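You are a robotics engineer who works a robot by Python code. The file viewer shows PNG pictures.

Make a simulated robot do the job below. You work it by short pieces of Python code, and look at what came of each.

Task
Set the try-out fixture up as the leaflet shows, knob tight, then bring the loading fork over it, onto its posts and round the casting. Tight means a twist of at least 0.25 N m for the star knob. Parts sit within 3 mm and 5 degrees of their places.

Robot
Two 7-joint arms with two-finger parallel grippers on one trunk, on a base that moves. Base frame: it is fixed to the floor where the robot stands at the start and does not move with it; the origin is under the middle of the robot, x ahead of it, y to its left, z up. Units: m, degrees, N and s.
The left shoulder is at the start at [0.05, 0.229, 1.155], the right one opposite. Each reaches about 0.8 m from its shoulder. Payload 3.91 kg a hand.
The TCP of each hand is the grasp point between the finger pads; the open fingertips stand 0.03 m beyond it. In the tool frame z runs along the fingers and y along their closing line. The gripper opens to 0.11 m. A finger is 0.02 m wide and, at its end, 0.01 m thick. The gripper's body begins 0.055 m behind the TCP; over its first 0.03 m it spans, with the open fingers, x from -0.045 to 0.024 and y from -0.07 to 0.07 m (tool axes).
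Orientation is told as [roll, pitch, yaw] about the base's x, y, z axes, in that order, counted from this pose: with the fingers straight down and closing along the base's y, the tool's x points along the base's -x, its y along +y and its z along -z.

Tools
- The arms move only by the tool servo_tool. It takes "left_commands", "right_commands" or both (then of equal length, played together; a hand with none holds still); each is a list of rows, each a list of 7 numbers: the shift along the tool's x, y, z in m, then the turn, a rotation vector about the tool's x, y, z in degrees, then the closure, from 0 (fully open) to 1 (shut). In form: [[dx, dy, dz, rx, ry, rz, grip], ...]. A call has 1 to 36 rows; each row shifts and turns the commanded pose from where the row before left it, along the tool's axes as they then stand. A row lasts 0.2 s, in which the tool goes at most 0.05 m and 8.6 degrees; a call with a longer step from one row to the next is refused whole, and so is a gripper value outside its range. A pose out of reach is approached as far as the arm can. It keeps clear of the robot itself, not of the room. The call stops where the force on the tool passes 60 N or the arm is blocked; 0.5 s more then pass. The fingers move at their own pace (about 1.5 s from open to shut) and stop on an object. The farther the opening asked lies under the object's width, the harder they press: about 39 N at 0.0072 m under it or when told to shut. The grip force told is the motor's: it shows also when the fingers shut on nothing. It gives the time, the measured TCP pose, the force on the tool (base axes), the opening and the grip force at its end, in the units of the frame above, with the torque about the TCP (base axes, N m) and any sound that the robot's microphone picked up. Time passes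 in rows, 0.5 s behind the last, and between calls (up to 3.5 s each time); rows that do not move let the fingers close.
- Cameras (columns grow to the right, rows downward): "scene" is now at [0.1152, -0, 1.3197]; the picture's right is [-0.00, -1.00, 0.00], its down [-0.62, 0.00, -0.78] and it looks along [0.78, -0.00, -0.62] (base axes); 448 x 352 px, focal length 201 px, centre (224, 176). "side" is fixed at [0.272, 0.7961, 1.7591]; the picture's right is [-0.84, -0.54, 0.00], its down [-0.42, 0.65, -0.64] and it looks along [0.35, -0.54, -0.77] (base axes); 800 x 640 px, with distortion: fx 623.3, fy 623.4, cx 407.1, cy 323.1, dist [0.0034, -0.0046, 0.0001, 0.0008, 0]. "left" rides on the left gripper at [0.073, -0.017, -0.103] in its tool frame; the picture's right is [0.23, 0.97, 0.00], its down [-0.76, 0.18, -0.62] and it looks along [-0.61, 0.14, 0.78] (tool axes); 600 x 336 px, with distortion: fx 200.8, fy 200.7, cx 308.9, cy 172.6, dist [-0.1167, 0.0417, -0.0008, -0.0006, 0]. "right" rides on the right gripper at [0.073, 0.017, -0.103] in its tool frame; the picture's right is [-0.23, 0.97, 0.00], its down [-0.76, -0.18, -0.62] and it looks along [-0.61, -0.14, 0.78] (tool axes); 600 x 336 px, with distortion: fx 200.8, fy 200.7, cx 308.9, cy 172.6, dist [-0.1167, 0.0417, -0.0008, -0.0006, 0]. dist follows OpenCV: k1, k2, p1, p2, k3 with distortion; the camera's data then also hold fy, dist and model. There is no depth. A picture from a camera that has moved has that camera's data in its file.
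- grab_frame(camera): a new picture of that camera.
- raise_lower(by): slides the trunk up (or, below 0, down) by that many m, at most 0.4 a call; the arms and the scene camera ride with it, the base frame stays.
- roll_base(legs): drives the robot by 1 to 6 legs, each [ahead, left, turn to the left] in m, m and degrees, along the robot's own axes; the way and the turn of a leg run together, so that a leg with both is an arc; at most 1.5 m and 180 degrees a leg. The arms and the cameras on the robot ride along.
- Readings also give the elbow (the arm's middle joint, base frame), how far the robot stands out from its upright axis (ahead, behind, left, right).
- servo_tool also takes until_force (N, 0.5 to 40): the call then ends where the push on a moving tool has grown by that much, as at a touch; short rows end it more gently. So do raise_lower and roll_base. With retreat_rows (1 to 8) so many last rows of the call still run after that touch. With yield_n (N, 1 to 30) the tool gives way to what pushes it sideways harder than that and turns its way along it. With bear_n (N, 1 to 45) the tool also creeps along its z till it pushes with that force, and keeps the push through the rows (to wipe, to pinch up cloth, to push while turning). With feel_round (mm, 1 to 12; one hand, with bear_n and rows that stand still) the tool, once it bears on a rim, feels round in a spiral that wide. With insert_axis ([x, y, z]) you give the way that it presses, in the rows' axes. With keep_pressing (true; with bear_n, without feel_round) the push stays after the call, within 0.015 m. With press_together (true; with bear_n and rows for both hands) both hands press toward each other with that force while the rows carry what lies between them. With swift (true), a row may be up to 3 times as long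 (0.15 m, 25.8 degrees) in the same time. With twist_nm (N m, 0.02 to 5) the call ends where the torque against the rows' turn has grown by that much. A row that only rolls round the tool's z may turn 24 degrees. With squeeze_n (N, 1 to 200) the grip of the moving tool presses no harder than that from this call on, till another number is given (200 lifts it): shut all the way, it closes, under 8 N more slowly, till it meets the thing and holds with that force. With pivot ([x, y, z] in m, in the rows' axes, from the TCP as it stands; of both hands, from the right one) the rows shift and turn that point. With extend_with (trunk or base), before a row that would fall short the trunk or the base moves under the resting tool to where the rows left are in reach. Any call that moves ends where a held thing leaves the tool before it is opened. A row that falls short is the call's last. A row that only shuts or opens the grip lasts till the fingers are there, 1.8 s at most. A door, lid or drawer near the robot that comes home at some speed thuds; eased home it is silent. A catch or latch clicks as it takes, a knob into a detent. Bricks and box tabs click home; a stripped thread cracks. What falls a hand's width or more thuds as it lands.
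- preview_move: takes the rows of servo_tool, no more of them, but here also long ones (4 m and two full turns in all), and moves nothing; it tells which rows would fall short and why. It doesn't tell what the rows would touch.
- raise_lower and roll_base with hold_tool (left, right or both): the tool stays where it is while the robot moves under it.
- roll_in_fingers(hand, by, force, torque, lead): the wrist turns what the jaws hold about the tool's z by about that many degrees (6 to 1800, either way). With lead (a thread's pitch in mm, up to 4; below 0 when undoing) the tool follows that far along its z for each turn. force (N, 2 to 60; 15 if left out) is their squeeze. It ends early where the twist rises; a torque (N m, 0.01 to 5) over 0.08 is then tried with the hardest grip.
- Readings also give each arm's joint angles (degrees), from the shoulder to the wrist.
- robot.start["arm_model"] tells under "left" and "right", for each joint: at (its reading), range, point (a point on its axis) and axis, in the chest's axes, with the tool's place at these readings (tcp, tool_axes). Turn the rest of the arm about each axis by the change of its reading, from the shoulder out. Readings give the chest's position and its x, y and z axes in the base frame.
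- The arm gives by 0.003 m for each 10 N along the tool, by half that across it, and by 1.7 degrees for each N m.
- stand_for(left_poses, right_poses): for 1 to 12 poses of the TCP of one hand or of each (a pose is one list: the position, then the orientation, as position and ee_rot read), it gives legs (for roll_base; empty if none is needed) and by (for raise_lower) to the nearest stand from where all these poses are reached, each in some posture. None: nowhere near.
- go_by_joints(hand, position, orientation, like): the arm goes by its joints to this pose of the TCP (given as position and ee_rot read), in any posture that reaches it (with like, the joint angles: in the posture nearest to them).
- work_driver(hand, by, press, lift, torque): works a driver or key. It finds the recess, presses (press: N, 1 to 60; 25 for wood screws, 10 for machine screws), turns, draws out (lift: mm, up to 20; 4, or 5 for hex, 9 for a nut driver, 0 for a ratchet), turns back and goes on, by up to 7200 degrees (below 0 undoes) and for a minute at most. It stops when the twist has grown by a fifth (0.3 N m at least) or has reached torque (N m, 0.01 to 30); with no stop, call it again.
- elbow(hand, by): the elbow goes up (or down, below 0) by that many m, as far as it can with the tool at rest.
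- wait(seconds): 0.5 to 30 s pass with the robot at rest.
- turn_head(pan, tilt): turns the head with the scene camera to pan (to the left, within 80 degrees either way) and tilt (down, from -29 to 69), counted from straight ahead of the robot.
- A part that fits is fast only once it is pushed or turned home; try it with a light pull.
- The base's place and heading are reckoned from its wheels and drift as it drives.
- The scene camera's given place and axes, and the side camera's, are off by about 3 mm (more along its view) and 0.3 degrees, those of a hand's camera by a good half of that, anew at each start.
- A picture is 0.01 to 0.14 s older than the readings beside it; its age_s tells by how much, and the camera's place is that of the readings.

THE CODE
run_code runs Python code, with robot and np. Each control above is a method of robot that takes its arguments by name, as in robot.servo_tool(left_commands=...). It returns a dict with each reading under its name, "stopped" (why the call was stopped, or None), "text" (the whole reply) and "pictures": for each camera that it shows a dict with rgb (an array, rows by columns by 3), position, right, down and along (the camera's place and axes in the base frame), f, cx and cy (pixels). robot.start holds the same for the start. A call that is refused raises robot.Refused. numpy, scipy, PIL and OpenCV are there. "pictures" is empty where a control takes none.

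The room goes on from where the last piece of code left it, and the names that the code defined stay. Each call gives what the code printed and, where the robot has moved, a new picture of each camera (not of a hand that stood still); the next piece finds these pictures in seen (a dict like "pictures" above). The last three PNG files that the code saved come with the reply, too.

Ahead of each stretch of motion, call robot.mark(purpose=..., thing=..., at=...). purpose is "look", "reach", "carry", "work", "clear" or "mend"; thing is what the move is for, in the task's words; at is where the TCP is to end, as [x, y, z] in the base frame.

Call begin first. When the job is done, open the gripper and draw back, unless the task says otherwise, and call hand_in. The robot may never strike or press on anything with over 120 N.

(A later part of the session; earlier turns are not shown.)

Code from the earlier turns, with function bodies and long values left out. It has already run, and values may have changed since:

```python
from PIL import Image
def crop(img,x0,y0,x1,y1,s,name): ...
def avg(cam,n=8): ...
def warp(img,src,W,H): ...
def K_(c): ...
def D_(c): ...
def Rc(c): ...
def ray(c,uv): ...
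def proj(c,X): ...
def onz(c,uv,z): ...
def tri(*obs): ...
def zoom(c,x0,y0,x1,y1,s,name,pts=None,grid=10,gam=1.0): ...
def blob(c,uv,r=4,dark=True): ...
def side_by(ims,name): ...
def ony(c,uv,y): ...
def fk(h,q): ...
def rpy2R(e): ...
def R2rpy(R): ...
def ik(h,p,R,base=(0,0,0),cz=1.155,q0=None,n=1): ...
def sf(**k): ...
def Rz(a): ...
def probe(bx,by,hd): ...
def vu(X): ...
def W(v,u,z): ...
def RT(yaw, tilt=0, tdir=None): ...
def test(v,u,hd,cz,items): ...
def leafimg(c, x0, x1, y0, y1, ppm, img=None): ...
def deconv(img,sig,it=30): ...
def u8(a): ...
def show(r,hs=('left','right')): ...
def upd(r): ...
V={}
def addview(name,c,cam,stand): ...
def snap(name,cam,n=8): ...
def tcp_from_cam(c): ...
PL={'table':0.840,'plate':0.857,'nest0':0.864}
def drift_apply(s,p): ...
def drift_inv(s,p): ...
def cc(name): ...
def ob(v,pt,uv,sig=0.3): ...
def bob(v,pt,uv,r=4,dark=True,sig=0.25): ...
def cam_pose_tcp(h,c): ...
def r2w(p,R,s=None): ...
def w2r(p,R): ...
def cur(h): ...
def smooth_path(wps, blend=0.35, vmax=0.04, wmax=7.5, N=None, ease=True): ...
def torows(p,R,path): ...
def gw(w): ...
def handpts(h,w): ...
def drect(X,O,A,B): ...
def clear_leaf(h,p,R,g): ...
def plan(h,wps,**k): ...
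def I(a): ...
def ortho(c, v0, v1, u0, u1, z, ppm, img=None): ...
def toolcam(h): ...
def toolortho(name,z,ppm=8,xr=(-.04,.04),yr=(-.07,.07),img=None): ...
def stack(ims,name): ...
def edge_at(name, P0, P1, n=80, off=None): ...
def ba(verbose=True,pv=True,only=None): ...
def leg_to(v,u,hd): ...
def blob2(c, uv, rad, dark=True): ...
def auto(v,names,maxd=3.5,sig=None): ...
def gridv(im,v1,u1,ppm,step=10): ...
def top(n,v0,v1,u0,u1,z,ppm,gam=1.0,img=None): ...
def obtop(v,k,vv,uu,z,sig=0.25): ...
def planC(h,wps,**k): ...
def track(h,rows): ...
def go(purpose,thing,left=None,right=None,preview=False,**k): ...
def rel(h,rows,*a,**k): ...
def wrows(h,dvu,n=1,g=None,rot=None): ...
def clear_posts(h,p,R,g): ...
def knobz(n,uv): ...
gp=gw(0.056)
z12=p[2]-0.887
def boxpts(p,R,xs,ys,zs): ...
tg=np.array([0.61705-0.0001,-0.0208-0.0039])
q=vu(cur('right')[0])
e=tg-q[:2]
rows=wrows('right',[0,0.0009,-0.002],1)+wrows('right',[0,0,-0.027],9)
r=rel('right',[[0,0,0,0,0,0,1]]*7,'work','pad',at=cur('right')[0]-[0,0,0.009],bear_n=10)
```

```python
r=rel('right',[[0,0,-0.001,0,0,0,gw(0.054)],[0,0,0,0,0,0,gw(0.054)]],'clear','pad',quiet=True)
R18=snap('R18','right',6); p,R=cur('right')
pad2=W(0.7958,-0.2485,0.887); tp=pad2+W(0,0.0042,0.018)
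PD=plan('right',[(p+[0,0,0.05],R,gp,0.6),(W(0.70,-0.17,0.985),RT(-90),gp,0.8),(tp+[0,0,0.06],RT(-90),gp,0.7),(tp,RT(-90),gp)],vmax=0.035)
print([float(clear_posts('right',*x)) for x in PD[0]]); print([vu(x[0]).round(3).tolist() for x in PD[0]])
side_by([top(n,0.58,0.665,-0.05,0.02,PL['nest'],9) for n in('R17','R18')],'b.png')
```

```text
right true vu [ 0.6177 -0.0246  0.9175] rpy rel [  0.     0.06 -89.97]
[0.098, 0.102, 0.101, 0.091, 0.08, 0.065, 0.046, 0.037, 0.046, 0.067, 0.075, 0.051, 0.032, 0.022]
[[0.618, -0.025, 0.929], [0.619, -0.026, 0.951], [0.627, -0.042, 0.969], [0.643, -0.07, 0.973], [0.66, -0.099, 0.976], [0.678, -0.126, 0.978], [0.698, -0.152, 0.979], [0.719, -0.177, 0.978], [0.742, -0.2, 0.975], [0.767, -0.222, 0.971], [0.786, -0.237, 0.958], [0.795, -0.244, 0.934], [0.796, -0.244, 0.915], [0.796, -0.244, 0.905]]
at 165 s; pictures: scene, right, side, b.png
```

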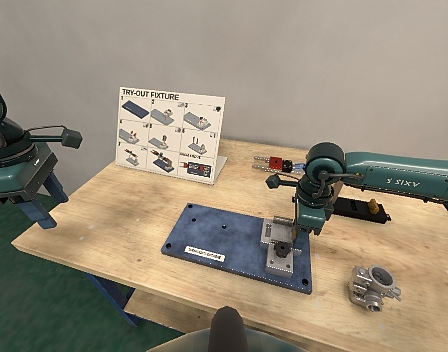

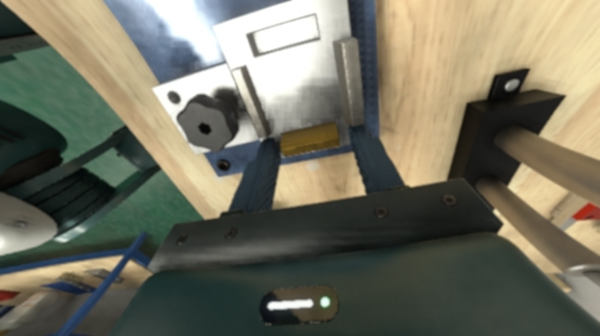

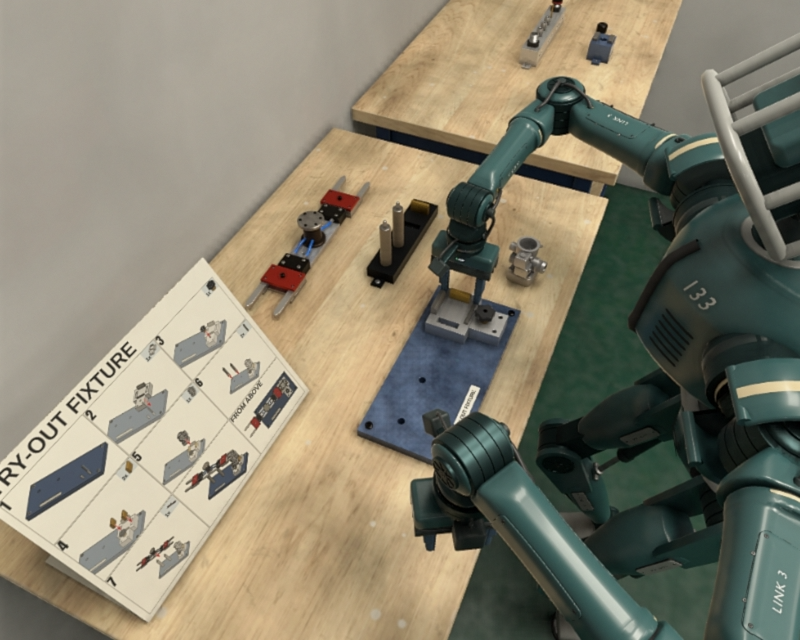

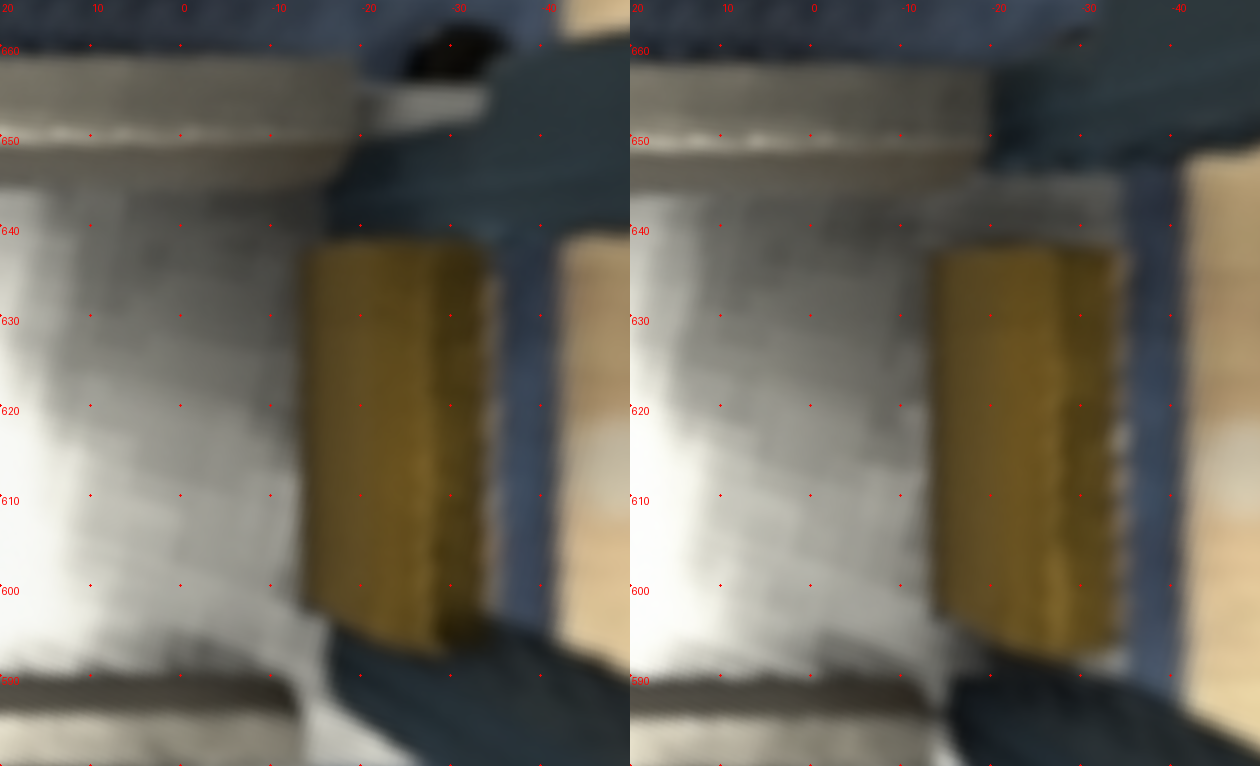

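```python
r=go('reach','pad',right=PD)
R19=snap('R19','right',10); p,R=cur('right'); z19=p[2]-0.887
side_by([toolortho('R19',z19,10,(-.035,.035),(-.045,.045)),top('R19',0.76,0.835,-0.275,-0.175,0.887,8,gam=0.6)],'a.png')
```

```text
right true vu [ 0.7951 -0.2459  0.9029] err mm [-0.7 -1.6 -2.1] deg [-0.16 -0.05  0.1 ]
stopped: None t 168.3
right p [ 0.8225 -0.125   0.9032] vu [ 0.7933 -0.2507  0.9032] rpy [0.1, -0.1, -81.5] F [0.1, 0.1, 0.1] T [0.03, 0.0, 0.02] w 0.0563 g 0.1 
   q [82.6, 57.9, -90.1, 69.5, -91.6, 82.6, -63.0] elbow [0.5691, -0.2817, 1.1317]
{"right joints allow a turn about the tool's z of": [230.0, -110.0], 'robot x, y, heading': [0.1669, 0.0676, 23.8], 'chest position': [0.1631, 0.0656, 1.1556]}
at 168 s; pictures: scene, right, side, a.png
```

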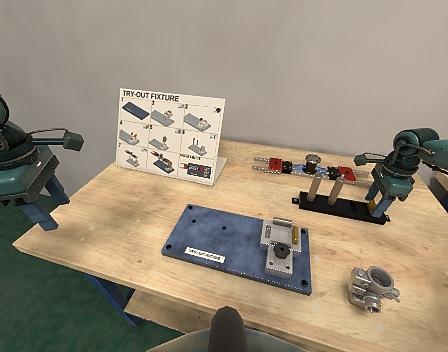

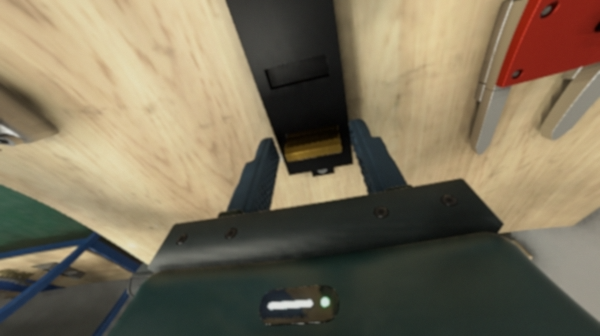

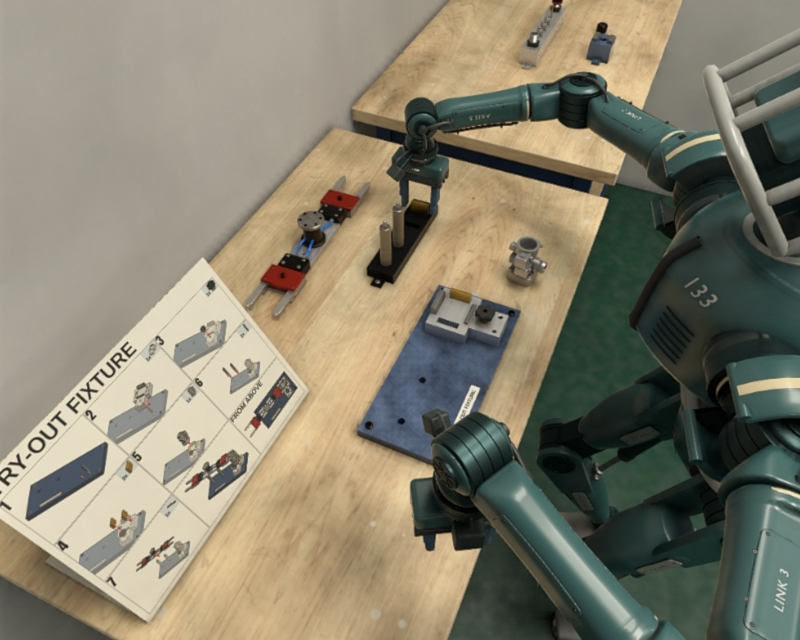

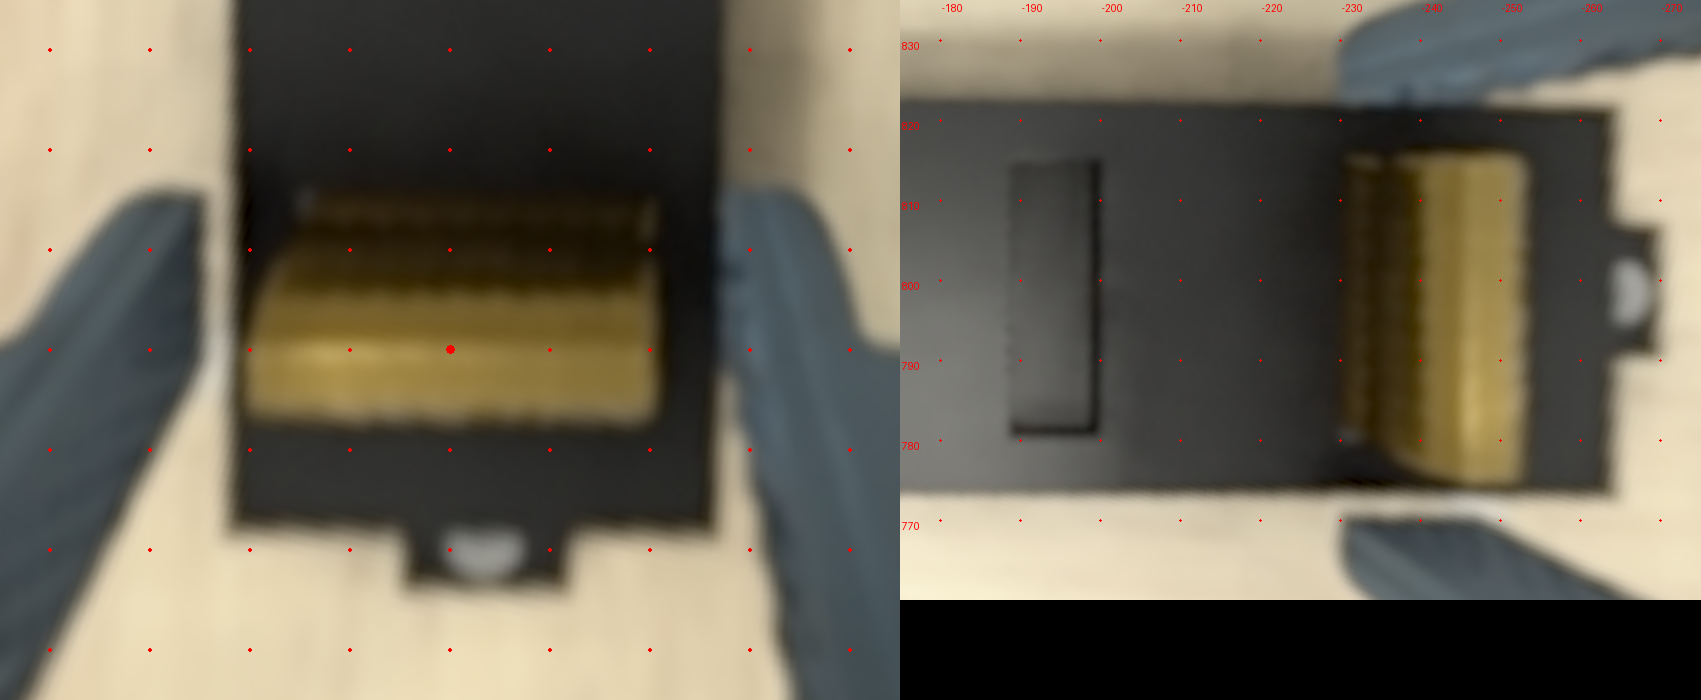

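```python
r=rel('right',[[0.001,0.0002,-0.001,0,0,0,gw(0.046)],[0,0,0,0,0,0,1]],quiet=True); print(r['right_gripper_width'])
assert 0.036<r['right_gripper_width']<0.043
p,R=cur('right'); z19=p[2]-0.887
R20=snap('R20','right',8)
hp=W(0.6170,0.0452+0.0041,0.888+0.007+0.031+z19)
PC=plan('right',[(p+[0,0,0.06],R,1,0.6),(W(0.68,-0.15,0.985),RT(-90),1,0.8),(hp+W(0,-0.01,0.035),RT(-90),1,0.6),(hp,RT(-90),1)],vmax=0.035)
print([float(clear_posts('right',*x)) for x in PC[0]]); print([vu(x[0]).round(3).tolist() for x in PC[0]])
r=go('carry','pad',right=PC)
R21=snap('R21','right',10)
side_by([toolortho(n,z19,10,(-.02,.045),(-.035,.035)) for n in('R20','R21')],'a.png')
top('R21',0.57,0.665,0.0,0.11,PL['nest'],10).save('b.png'); print(z19)
```

```text
right true vu [ 0.7949 -0.2427  0.9047] rpy rel [  0.02  -0.12 -89.9 ]
0.0394
[0.034, 0.057, 0.078, 0.063, 0.055, 0.06, 0.065, 0.074, 0.084, 0.093, 0.1, 0.114, 0.127, 0.126, 0.125]
[[0.795, -0.243, 0.917], [0.794, -0.242, 0.94], [0.783, -0.233, 0.962], [0.76, -0.215, 0.971], [0.736, -0.192, 0.975], [0.714, -0.167, 0.978], [0.694, -0.141, 0.98], [0.676, -0.113, 0.981], [0.661, -0.084, 0.982], [0.648, -0.053, 0.982], [0.637, -0.02, 0.981], [0.626, 0.012, 0.98], [0.618, 0.039, 0.97], [0.617, 0.046, 0.953], [0.617, 0.049, 0.944]]
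right true vu [0.6185 0.0482 0.9427] err mm [ 1.5 -1.1 -0.9] deg [-0.12 -0.08  0.05]
stopped: None t 172.9
right p [0.6043 0.1405 0.9433] vu [0.6188 0.0453 0.9433] rpy [0.0, -0.2, -81.6] F [-0.3, 0.8, -2.4] T [0.0, 0.01, 0.0] w 0.0394 g 38.7 
   q [85.2, 34.2, -89.1, 105.2, -94.3, 89.5, -3.7] elbow [0.6095, -0.1599, 1.1396]
{"right joints allow a turn about the tool's z of": [170.0, -160.0], 'robot x, y, heading': [0.1669, 0.0676, 23.8], 'chest position': [0.1641, 0.0658, 1.1596]}
0.01765165483006703
at 173 s; pictures: scene, right, side, a.png, b.png
```

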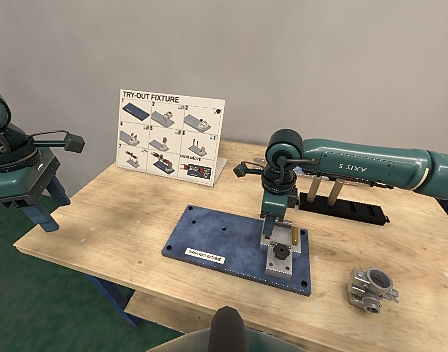

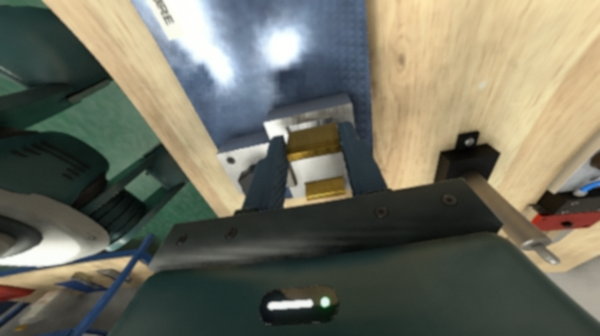

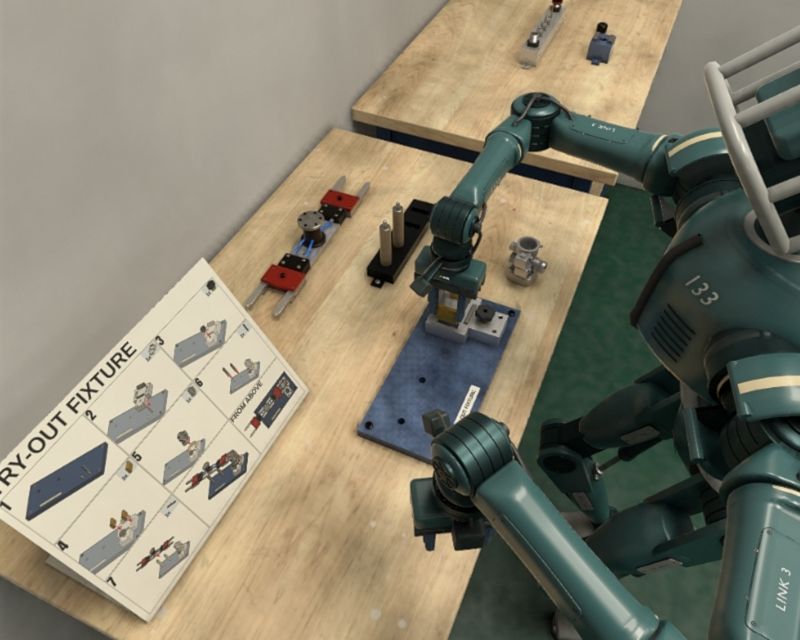

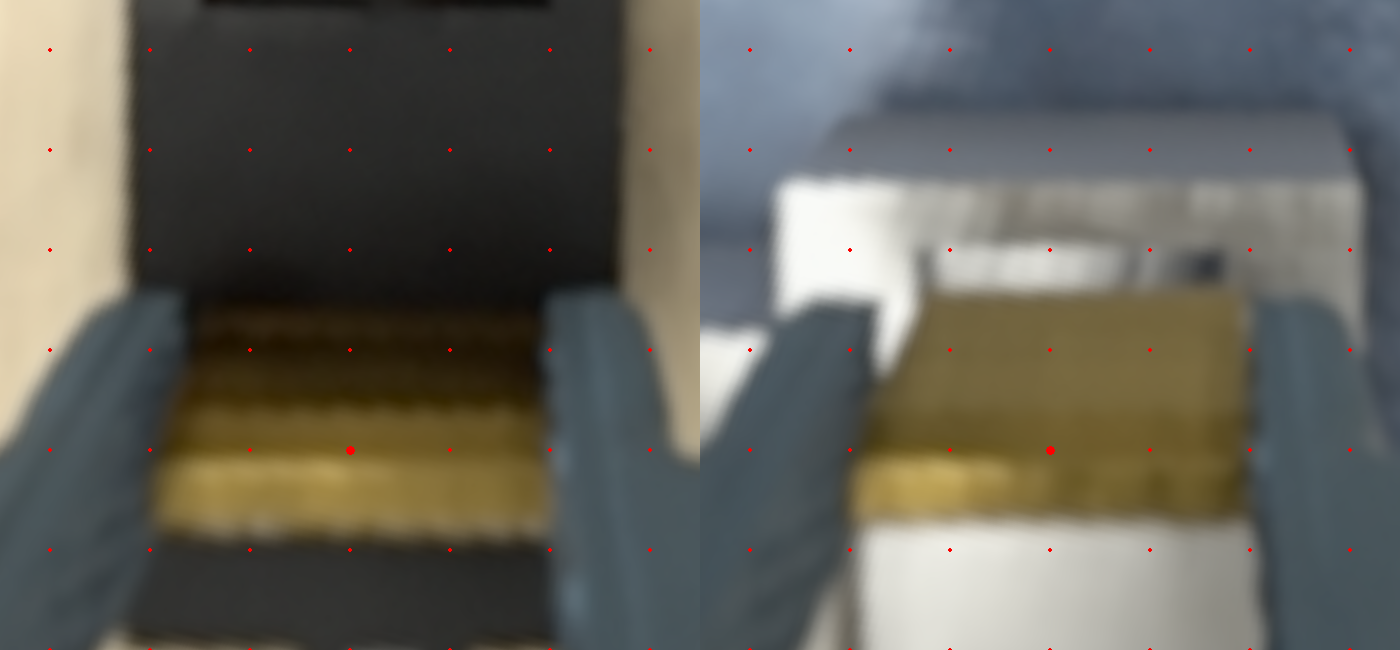

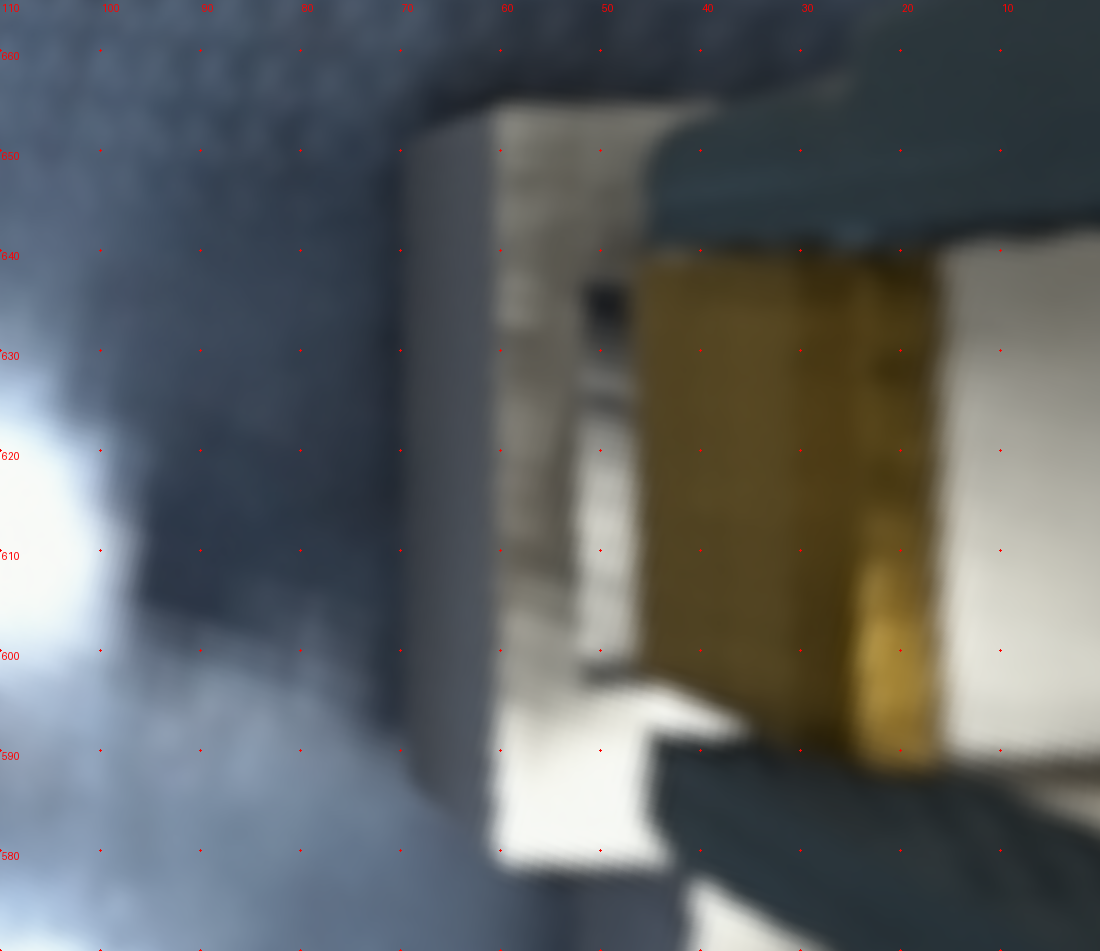

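```python
r=rel('right',wrows('right',[-0.002,0.0015,-0.003],1),'carry','pad',quiet=True)
R22=snap('R22','right',10)
top('R22',0.57,0.665,0.0,0.11,PL['nest'],10).save('b.png')
```

```text
right true vu [0.615  0.0498 0.9417] rpy rel [ -0.    -0.11 -89.81]
at 173 s; pictures: scene, side, b.png
```

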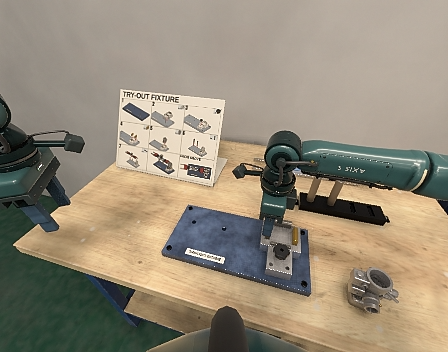

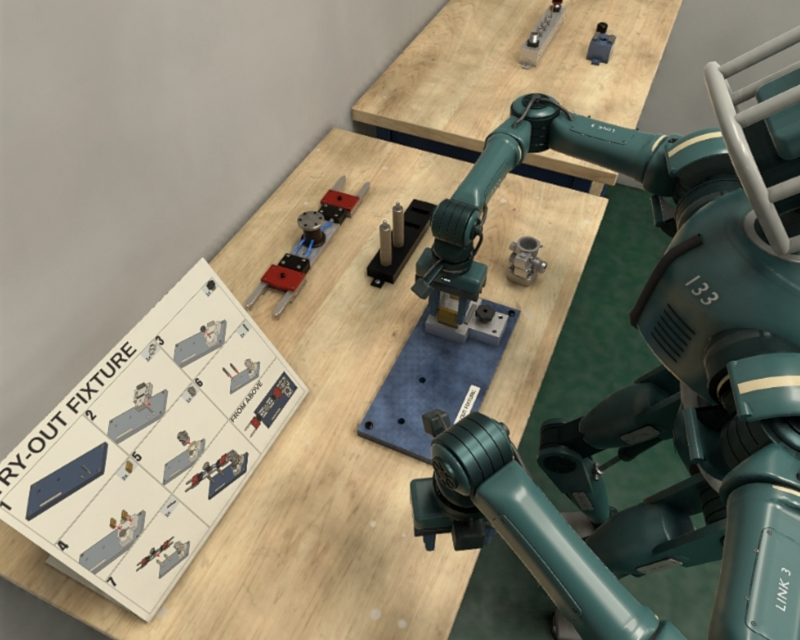

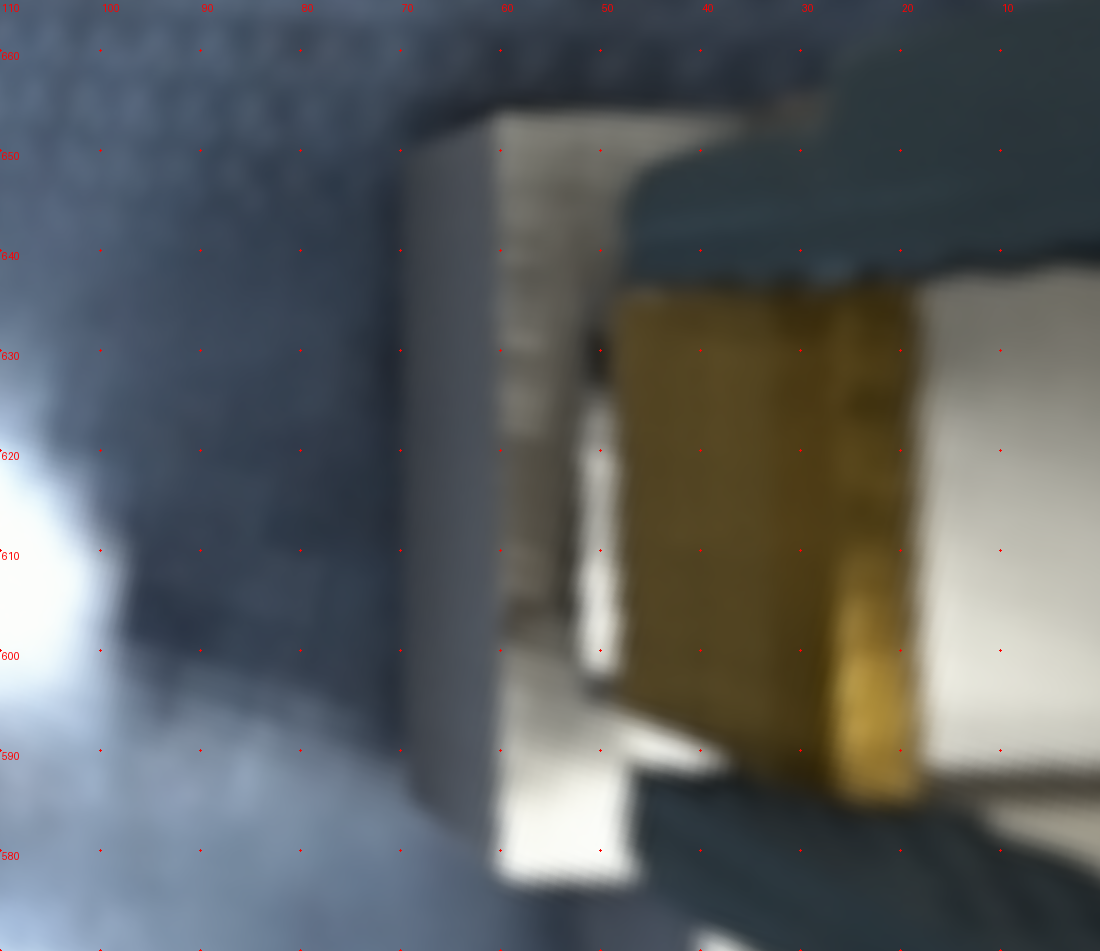

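```python
r=rel('right',[[0,0,0,0,0,0,1]]*9,'carry','pad',at=cur('right')[0]-[0,0,0.019],bear_n=10)
R23=snap('R23','right',6)
side_by([toolortho('R23',z19,10,(-.02,.045),(-.035,.035)),top('R23',0.57,0.665,0.0,0.09,PL['nest'],8)],'b.png')
```

```text
right true vu [0.6168 0.0501 0.9218] rpy rel [  0.1   -0.26 -89.86]
stopped: None t 175.4
right p [0.6036 0.1409 0.9225] vu [0.6181 0.0458 0.9225] rpy [-0.1, -0.3, -81.5] F [-0.2, -2.1, 8.8] T [-0.11, 0.09, 0.02] w 0.0394 g 38.8 
   q [83.1, 33.8, -90.4, 104.8, -96.6, 87.7, -3.5] elbow [0.6105, -0.1607, 1.1293]
{"right joints allow a turn about the tool's z of": [180.0, -160.0], 'robot x, y, heading': [0.1669, 0.0676, 23.9], 'chest position': [0.1627, 0.0656, 1.1594]}
at 175 s; pictures: scene, right, side, b.png
```

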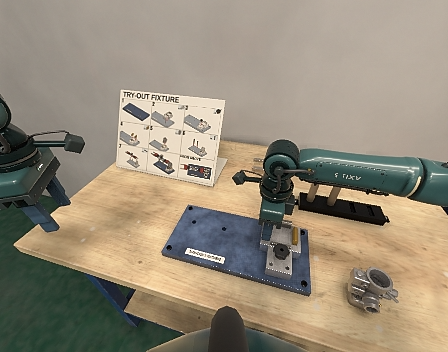

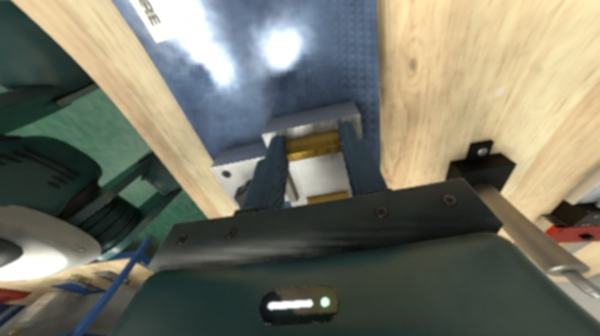

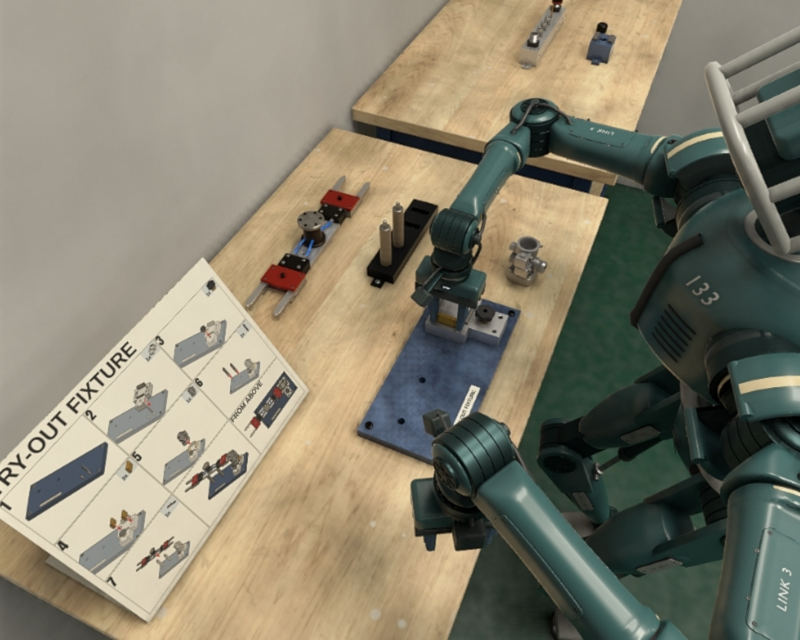

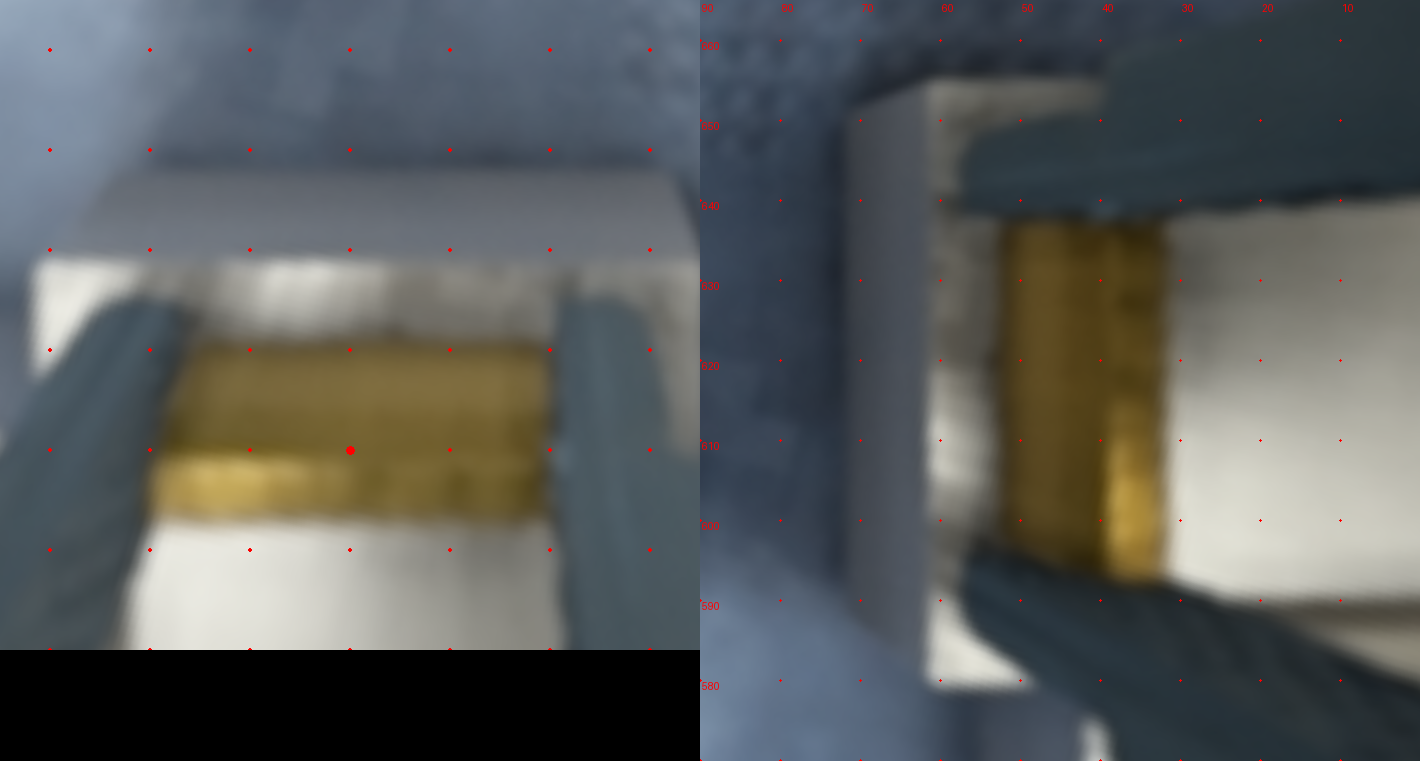

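```python
cz=W(0.537,-0.172,0.885)
ims=[]
for n,s,hw in (('R5',4.2,68),('R6',3.8,75),('R7',4.2,68),('L9',4.6,62),('L7',6,48),('L11',4,70)):
    u,v=proj(cc(n),cz); ims.append(zoom(V[n],u-hw,v-hw*0.75,u+hw,v+hw*0.75,s,None,grid=20,gam=0.9))
o=Image.new('RGB',(1740,880))
for i,im in enumerate(ims): o.paste(im,((i%3)*580,(i//3)*440))
o.save('a.png')
side_by([top(n,0.49,0.59,-0.225,-0.12,0.928,5.5) for n in ('L1','R2','R5')],'b.png')
side_by([top(n,0.49,0.59,-0.225,-0.12,0.842,5.5,gam=0.8) for n in ('S0','C1','R7')],'c.png')
```

```text
at 175 s; pictures: a.png, b.png, c.png
```

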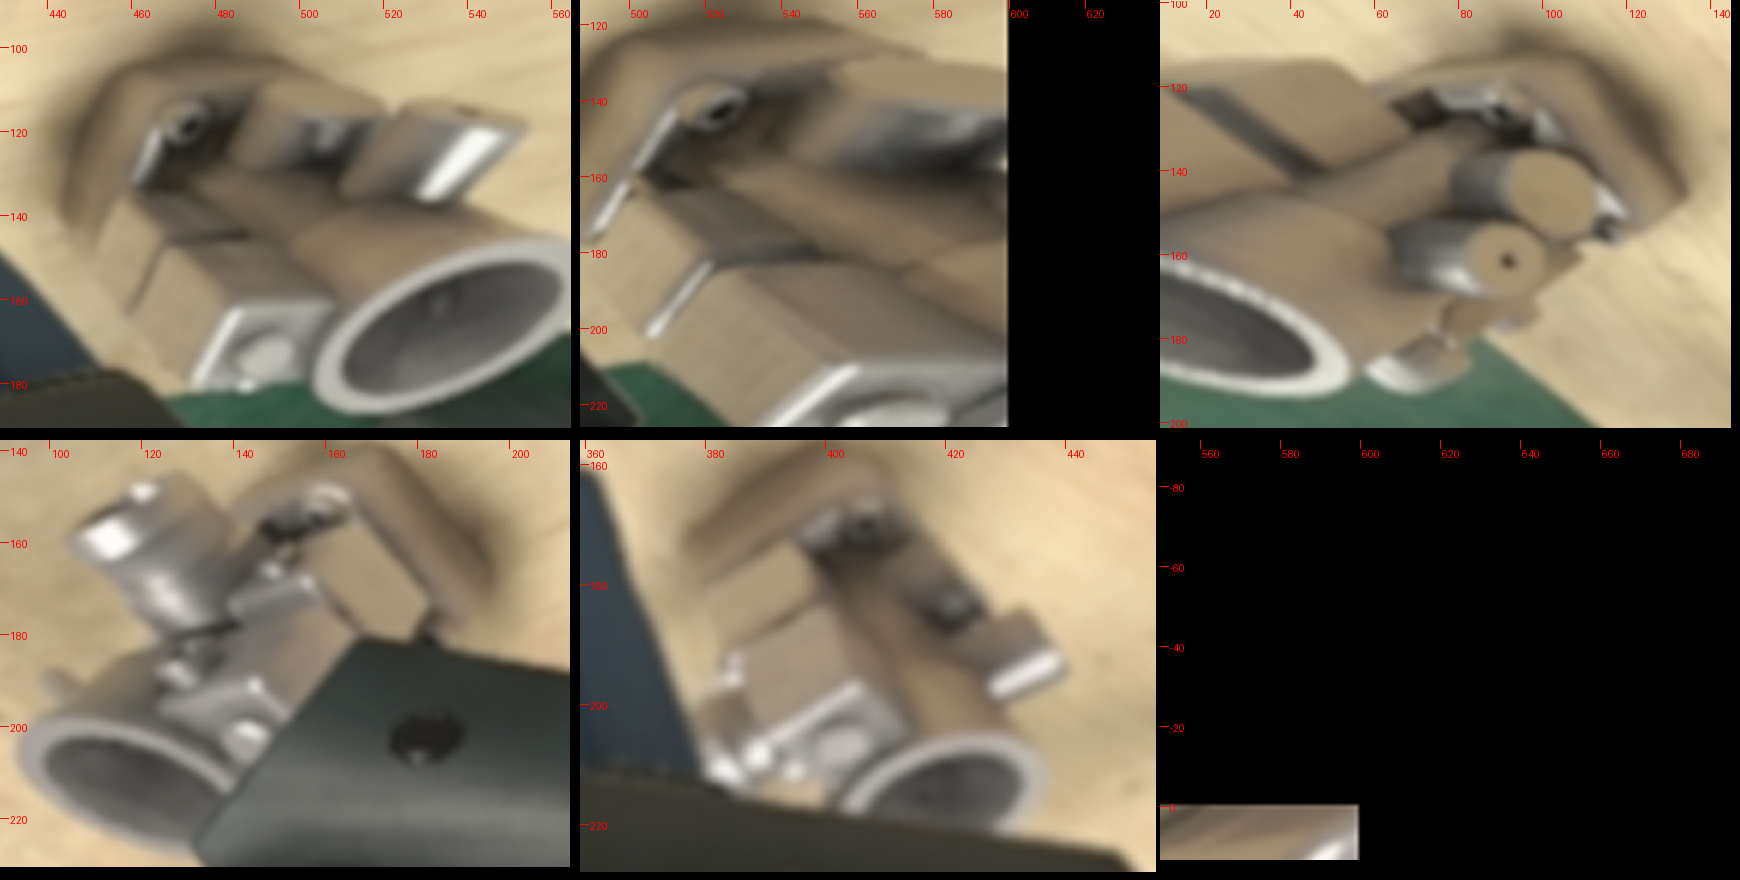

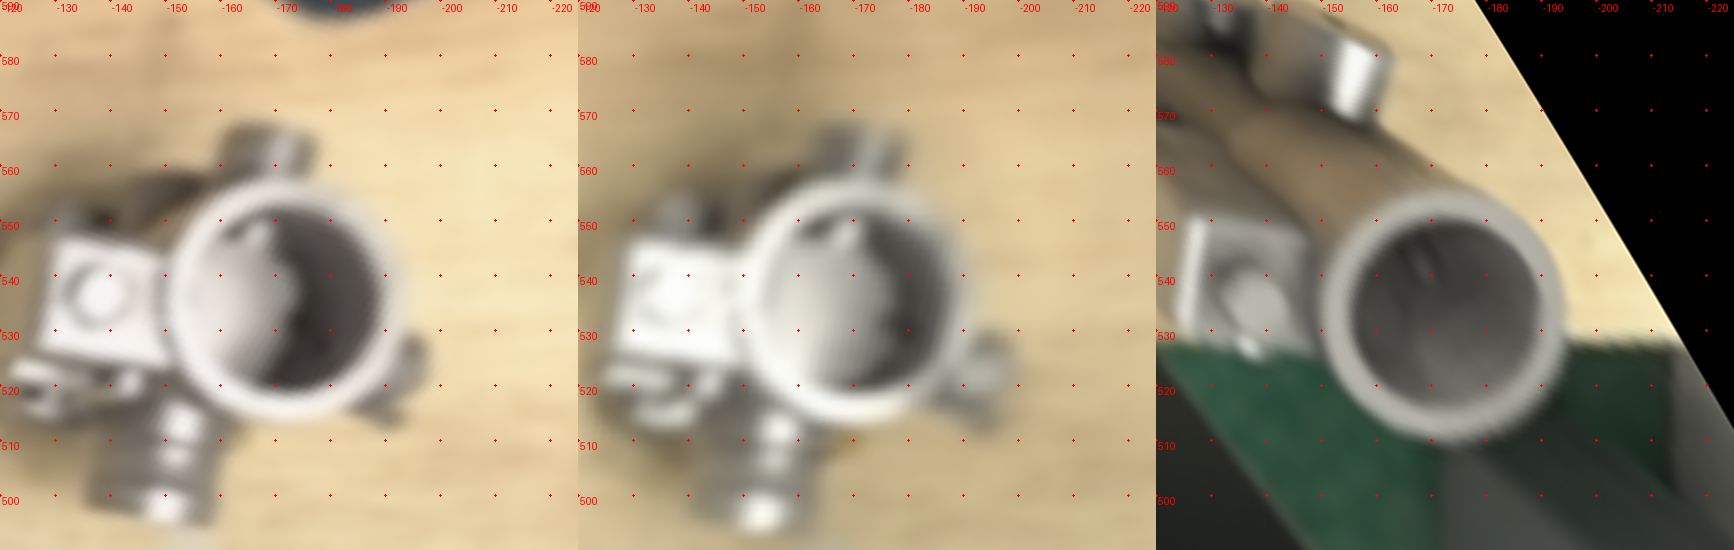

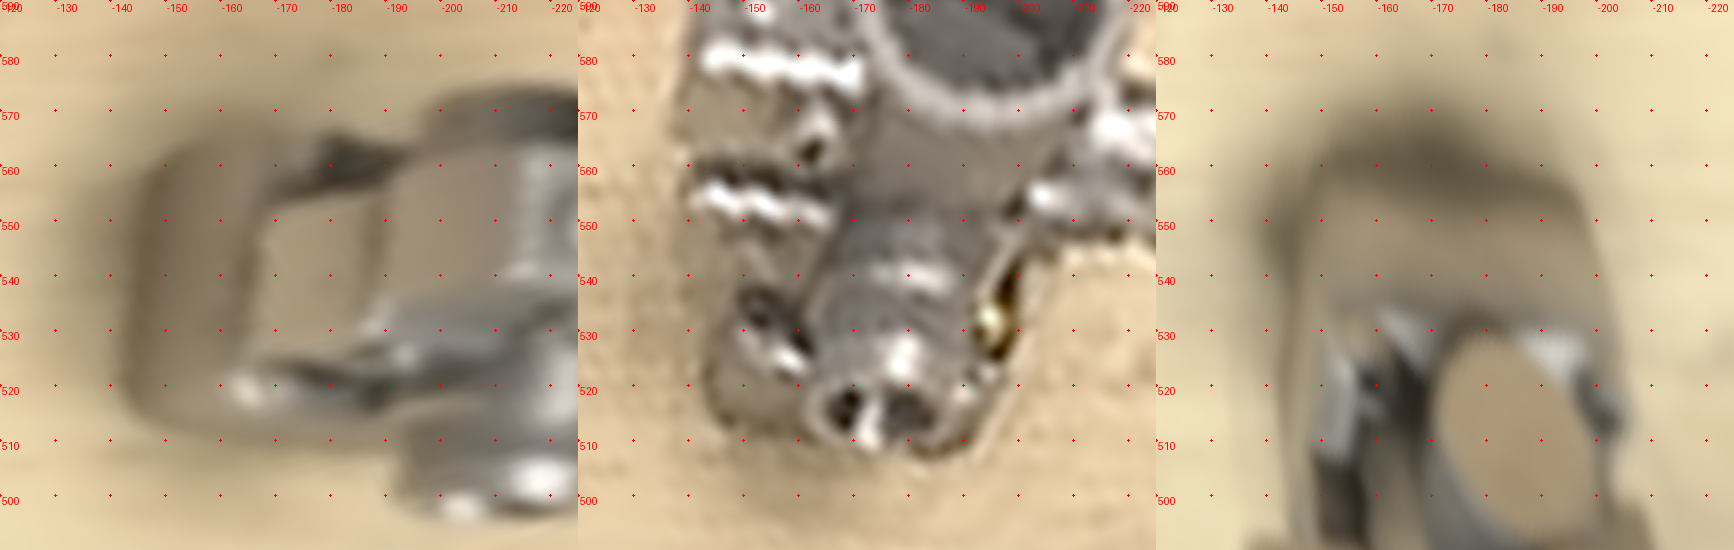

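```python
def T(*o): 
    X,e=tri(*[(cc(n),uv) for n,uv in o]); return vu(X),[x.tolist() for x in e]
print('far boss end',T(('R7',(92,161.5)),('R5',(538.5,116)),('L7',(434,189.5))))
print('low far boss',T(('R7',(102.5,146)),('R5',(505,113))))
print('box plug',T(('R5',(492.5,173.5)),('L7',(403.3,207.3)),('L9',(143,203)),('L1',(231.5,69.5)),('S0',(522.7,254.7))))
print('tube',T(('R5',(536,167)),('L1',(210.3,76.3)),('R2',(228,38)),('S0',(528,243)),('C1',(207.7,232)),('R1',(431.5,55))))
print('foot screw FL',T(('R5',(473,118)),('R6',(523,142)),('L7',(406.5,169.5)),('R7',(89.5,126))))
```

```text
far boss end (array([ 0.5674, -0.1812,  0.9025]), [[0.5, -0.5], [-0.2, 0.7], [0.4, 0.1]])
low far boss (array([ 0.563 , -0.175 ,  0.8796]), [[0.2, -0.4], [0.5, 0.3]])
box plug (array([ 0.5356, -0.1385,  0.9281]), [[0.1, -0.4], [-1.3, -0.2], [0.6, 0.6], [-0.4, -0.0], [0.0, -0.3]])
tube (array([ 0.5346, -0.1706,  0.9294]), [[-2.3, 1.0], [-0.1, 0.8], [-0.4, 0.2], [0.2, 0.4], [0.1, 0.1], [0.2, 0.5]])
foot screw FL (array([ 0.5576, -0.1534,  0.8684]), [[0.4, 0.2], [2.9, -0.3], [-0.8, 0.1], [0.5, -1.1]])
at 175 s; pictures: none, as the robot has not moved
```

```python
r=rel('right',[[0,0,-0.0025,0,0,0,gw(0.054)],[0,0,0,0,0,0,gw(0.054)]],'clear','pad',quiet=True)
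p,R=cur('right'); gc=gw(0.07)
ct=W(0.5352,-0.171,0.9294); Rc_=RT(-69)
PE=plan('right',[(p+[0,0,0.075],R,gw(0.054),0.6),(np.r_[ct[:2],1.0]+W(0.005,0.012,0),Rc_,gc,0.5),(np.r_[ct[:2],0.98],Rc_,gc)],vmax=0.035)
print([vu(x[0]).round(3).tolist() for x in PE[0]])
r=go('reach','casting',right=PE)
R24=snap('R24','right',12); S24=snap('S24','side',8); C24=snap('C24','scene',8)
side_by([top('R24',0.48,0.59,-0.225,-0.11,0.9294,7),top('R24',0.48,0.59,-0.225,-0.11,0.842,7)],'a.png')
side_by([zoom(S24,415,275,515,350,8,None),zoom(C24,255,210,310,280,10,None)],'b.png')
```

```text
right true vu [0.6154 0.0494 0.9211] rpy rel [  0.07  -0.21 -89.84]
[[0.615, 0.049, 0.932], [0.615, 0.049, 0.955], [0.613, 0.043, 0.98], [0.607, 0.025, 0.994], [0.597, -0.003, 0.997], [0.586, -0.033, 0.998], [0.575, -0.063, 0.998], [0.564, -0.094, 0.999], [0.553, -0.124, 0.999], [0.542, -0.154, 0.999], [0.537, -0.166, 0.988], [0.535, -0.171, 0.98]]
right true vu [ 0.5356 -0.1698  0.978 ] err mm [ 0.4  1.2 -2. ] deg [ 0.37  0.   -0.38]
stopped: None t 178.9
right p [ 0.5555 -0.0881  0.98  ] vu [ 0.5352 -0.173   0.98  ] rpy [0.1, 0.3, -61.0] F [-0.5, -0.4, -0.6] T [0.0, 0.01, 0.02] w 0.0693 g 0.1 
   q [84.1, 83.0, -81.7, 138.1, -88.5, 91.9, -40.0] elbow [0.4742, -0.3772, 1.1577]
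{"right joints allow a turn about the tool's z of": [210.0, -130.0], 'robot x, y, heading': [0.1669, 0.0676, 23.8], 'chest position': [0.1635, 0.0656, 1.1596]}
at 179 s; pictures: scene, right, side, a.png, b.png
```

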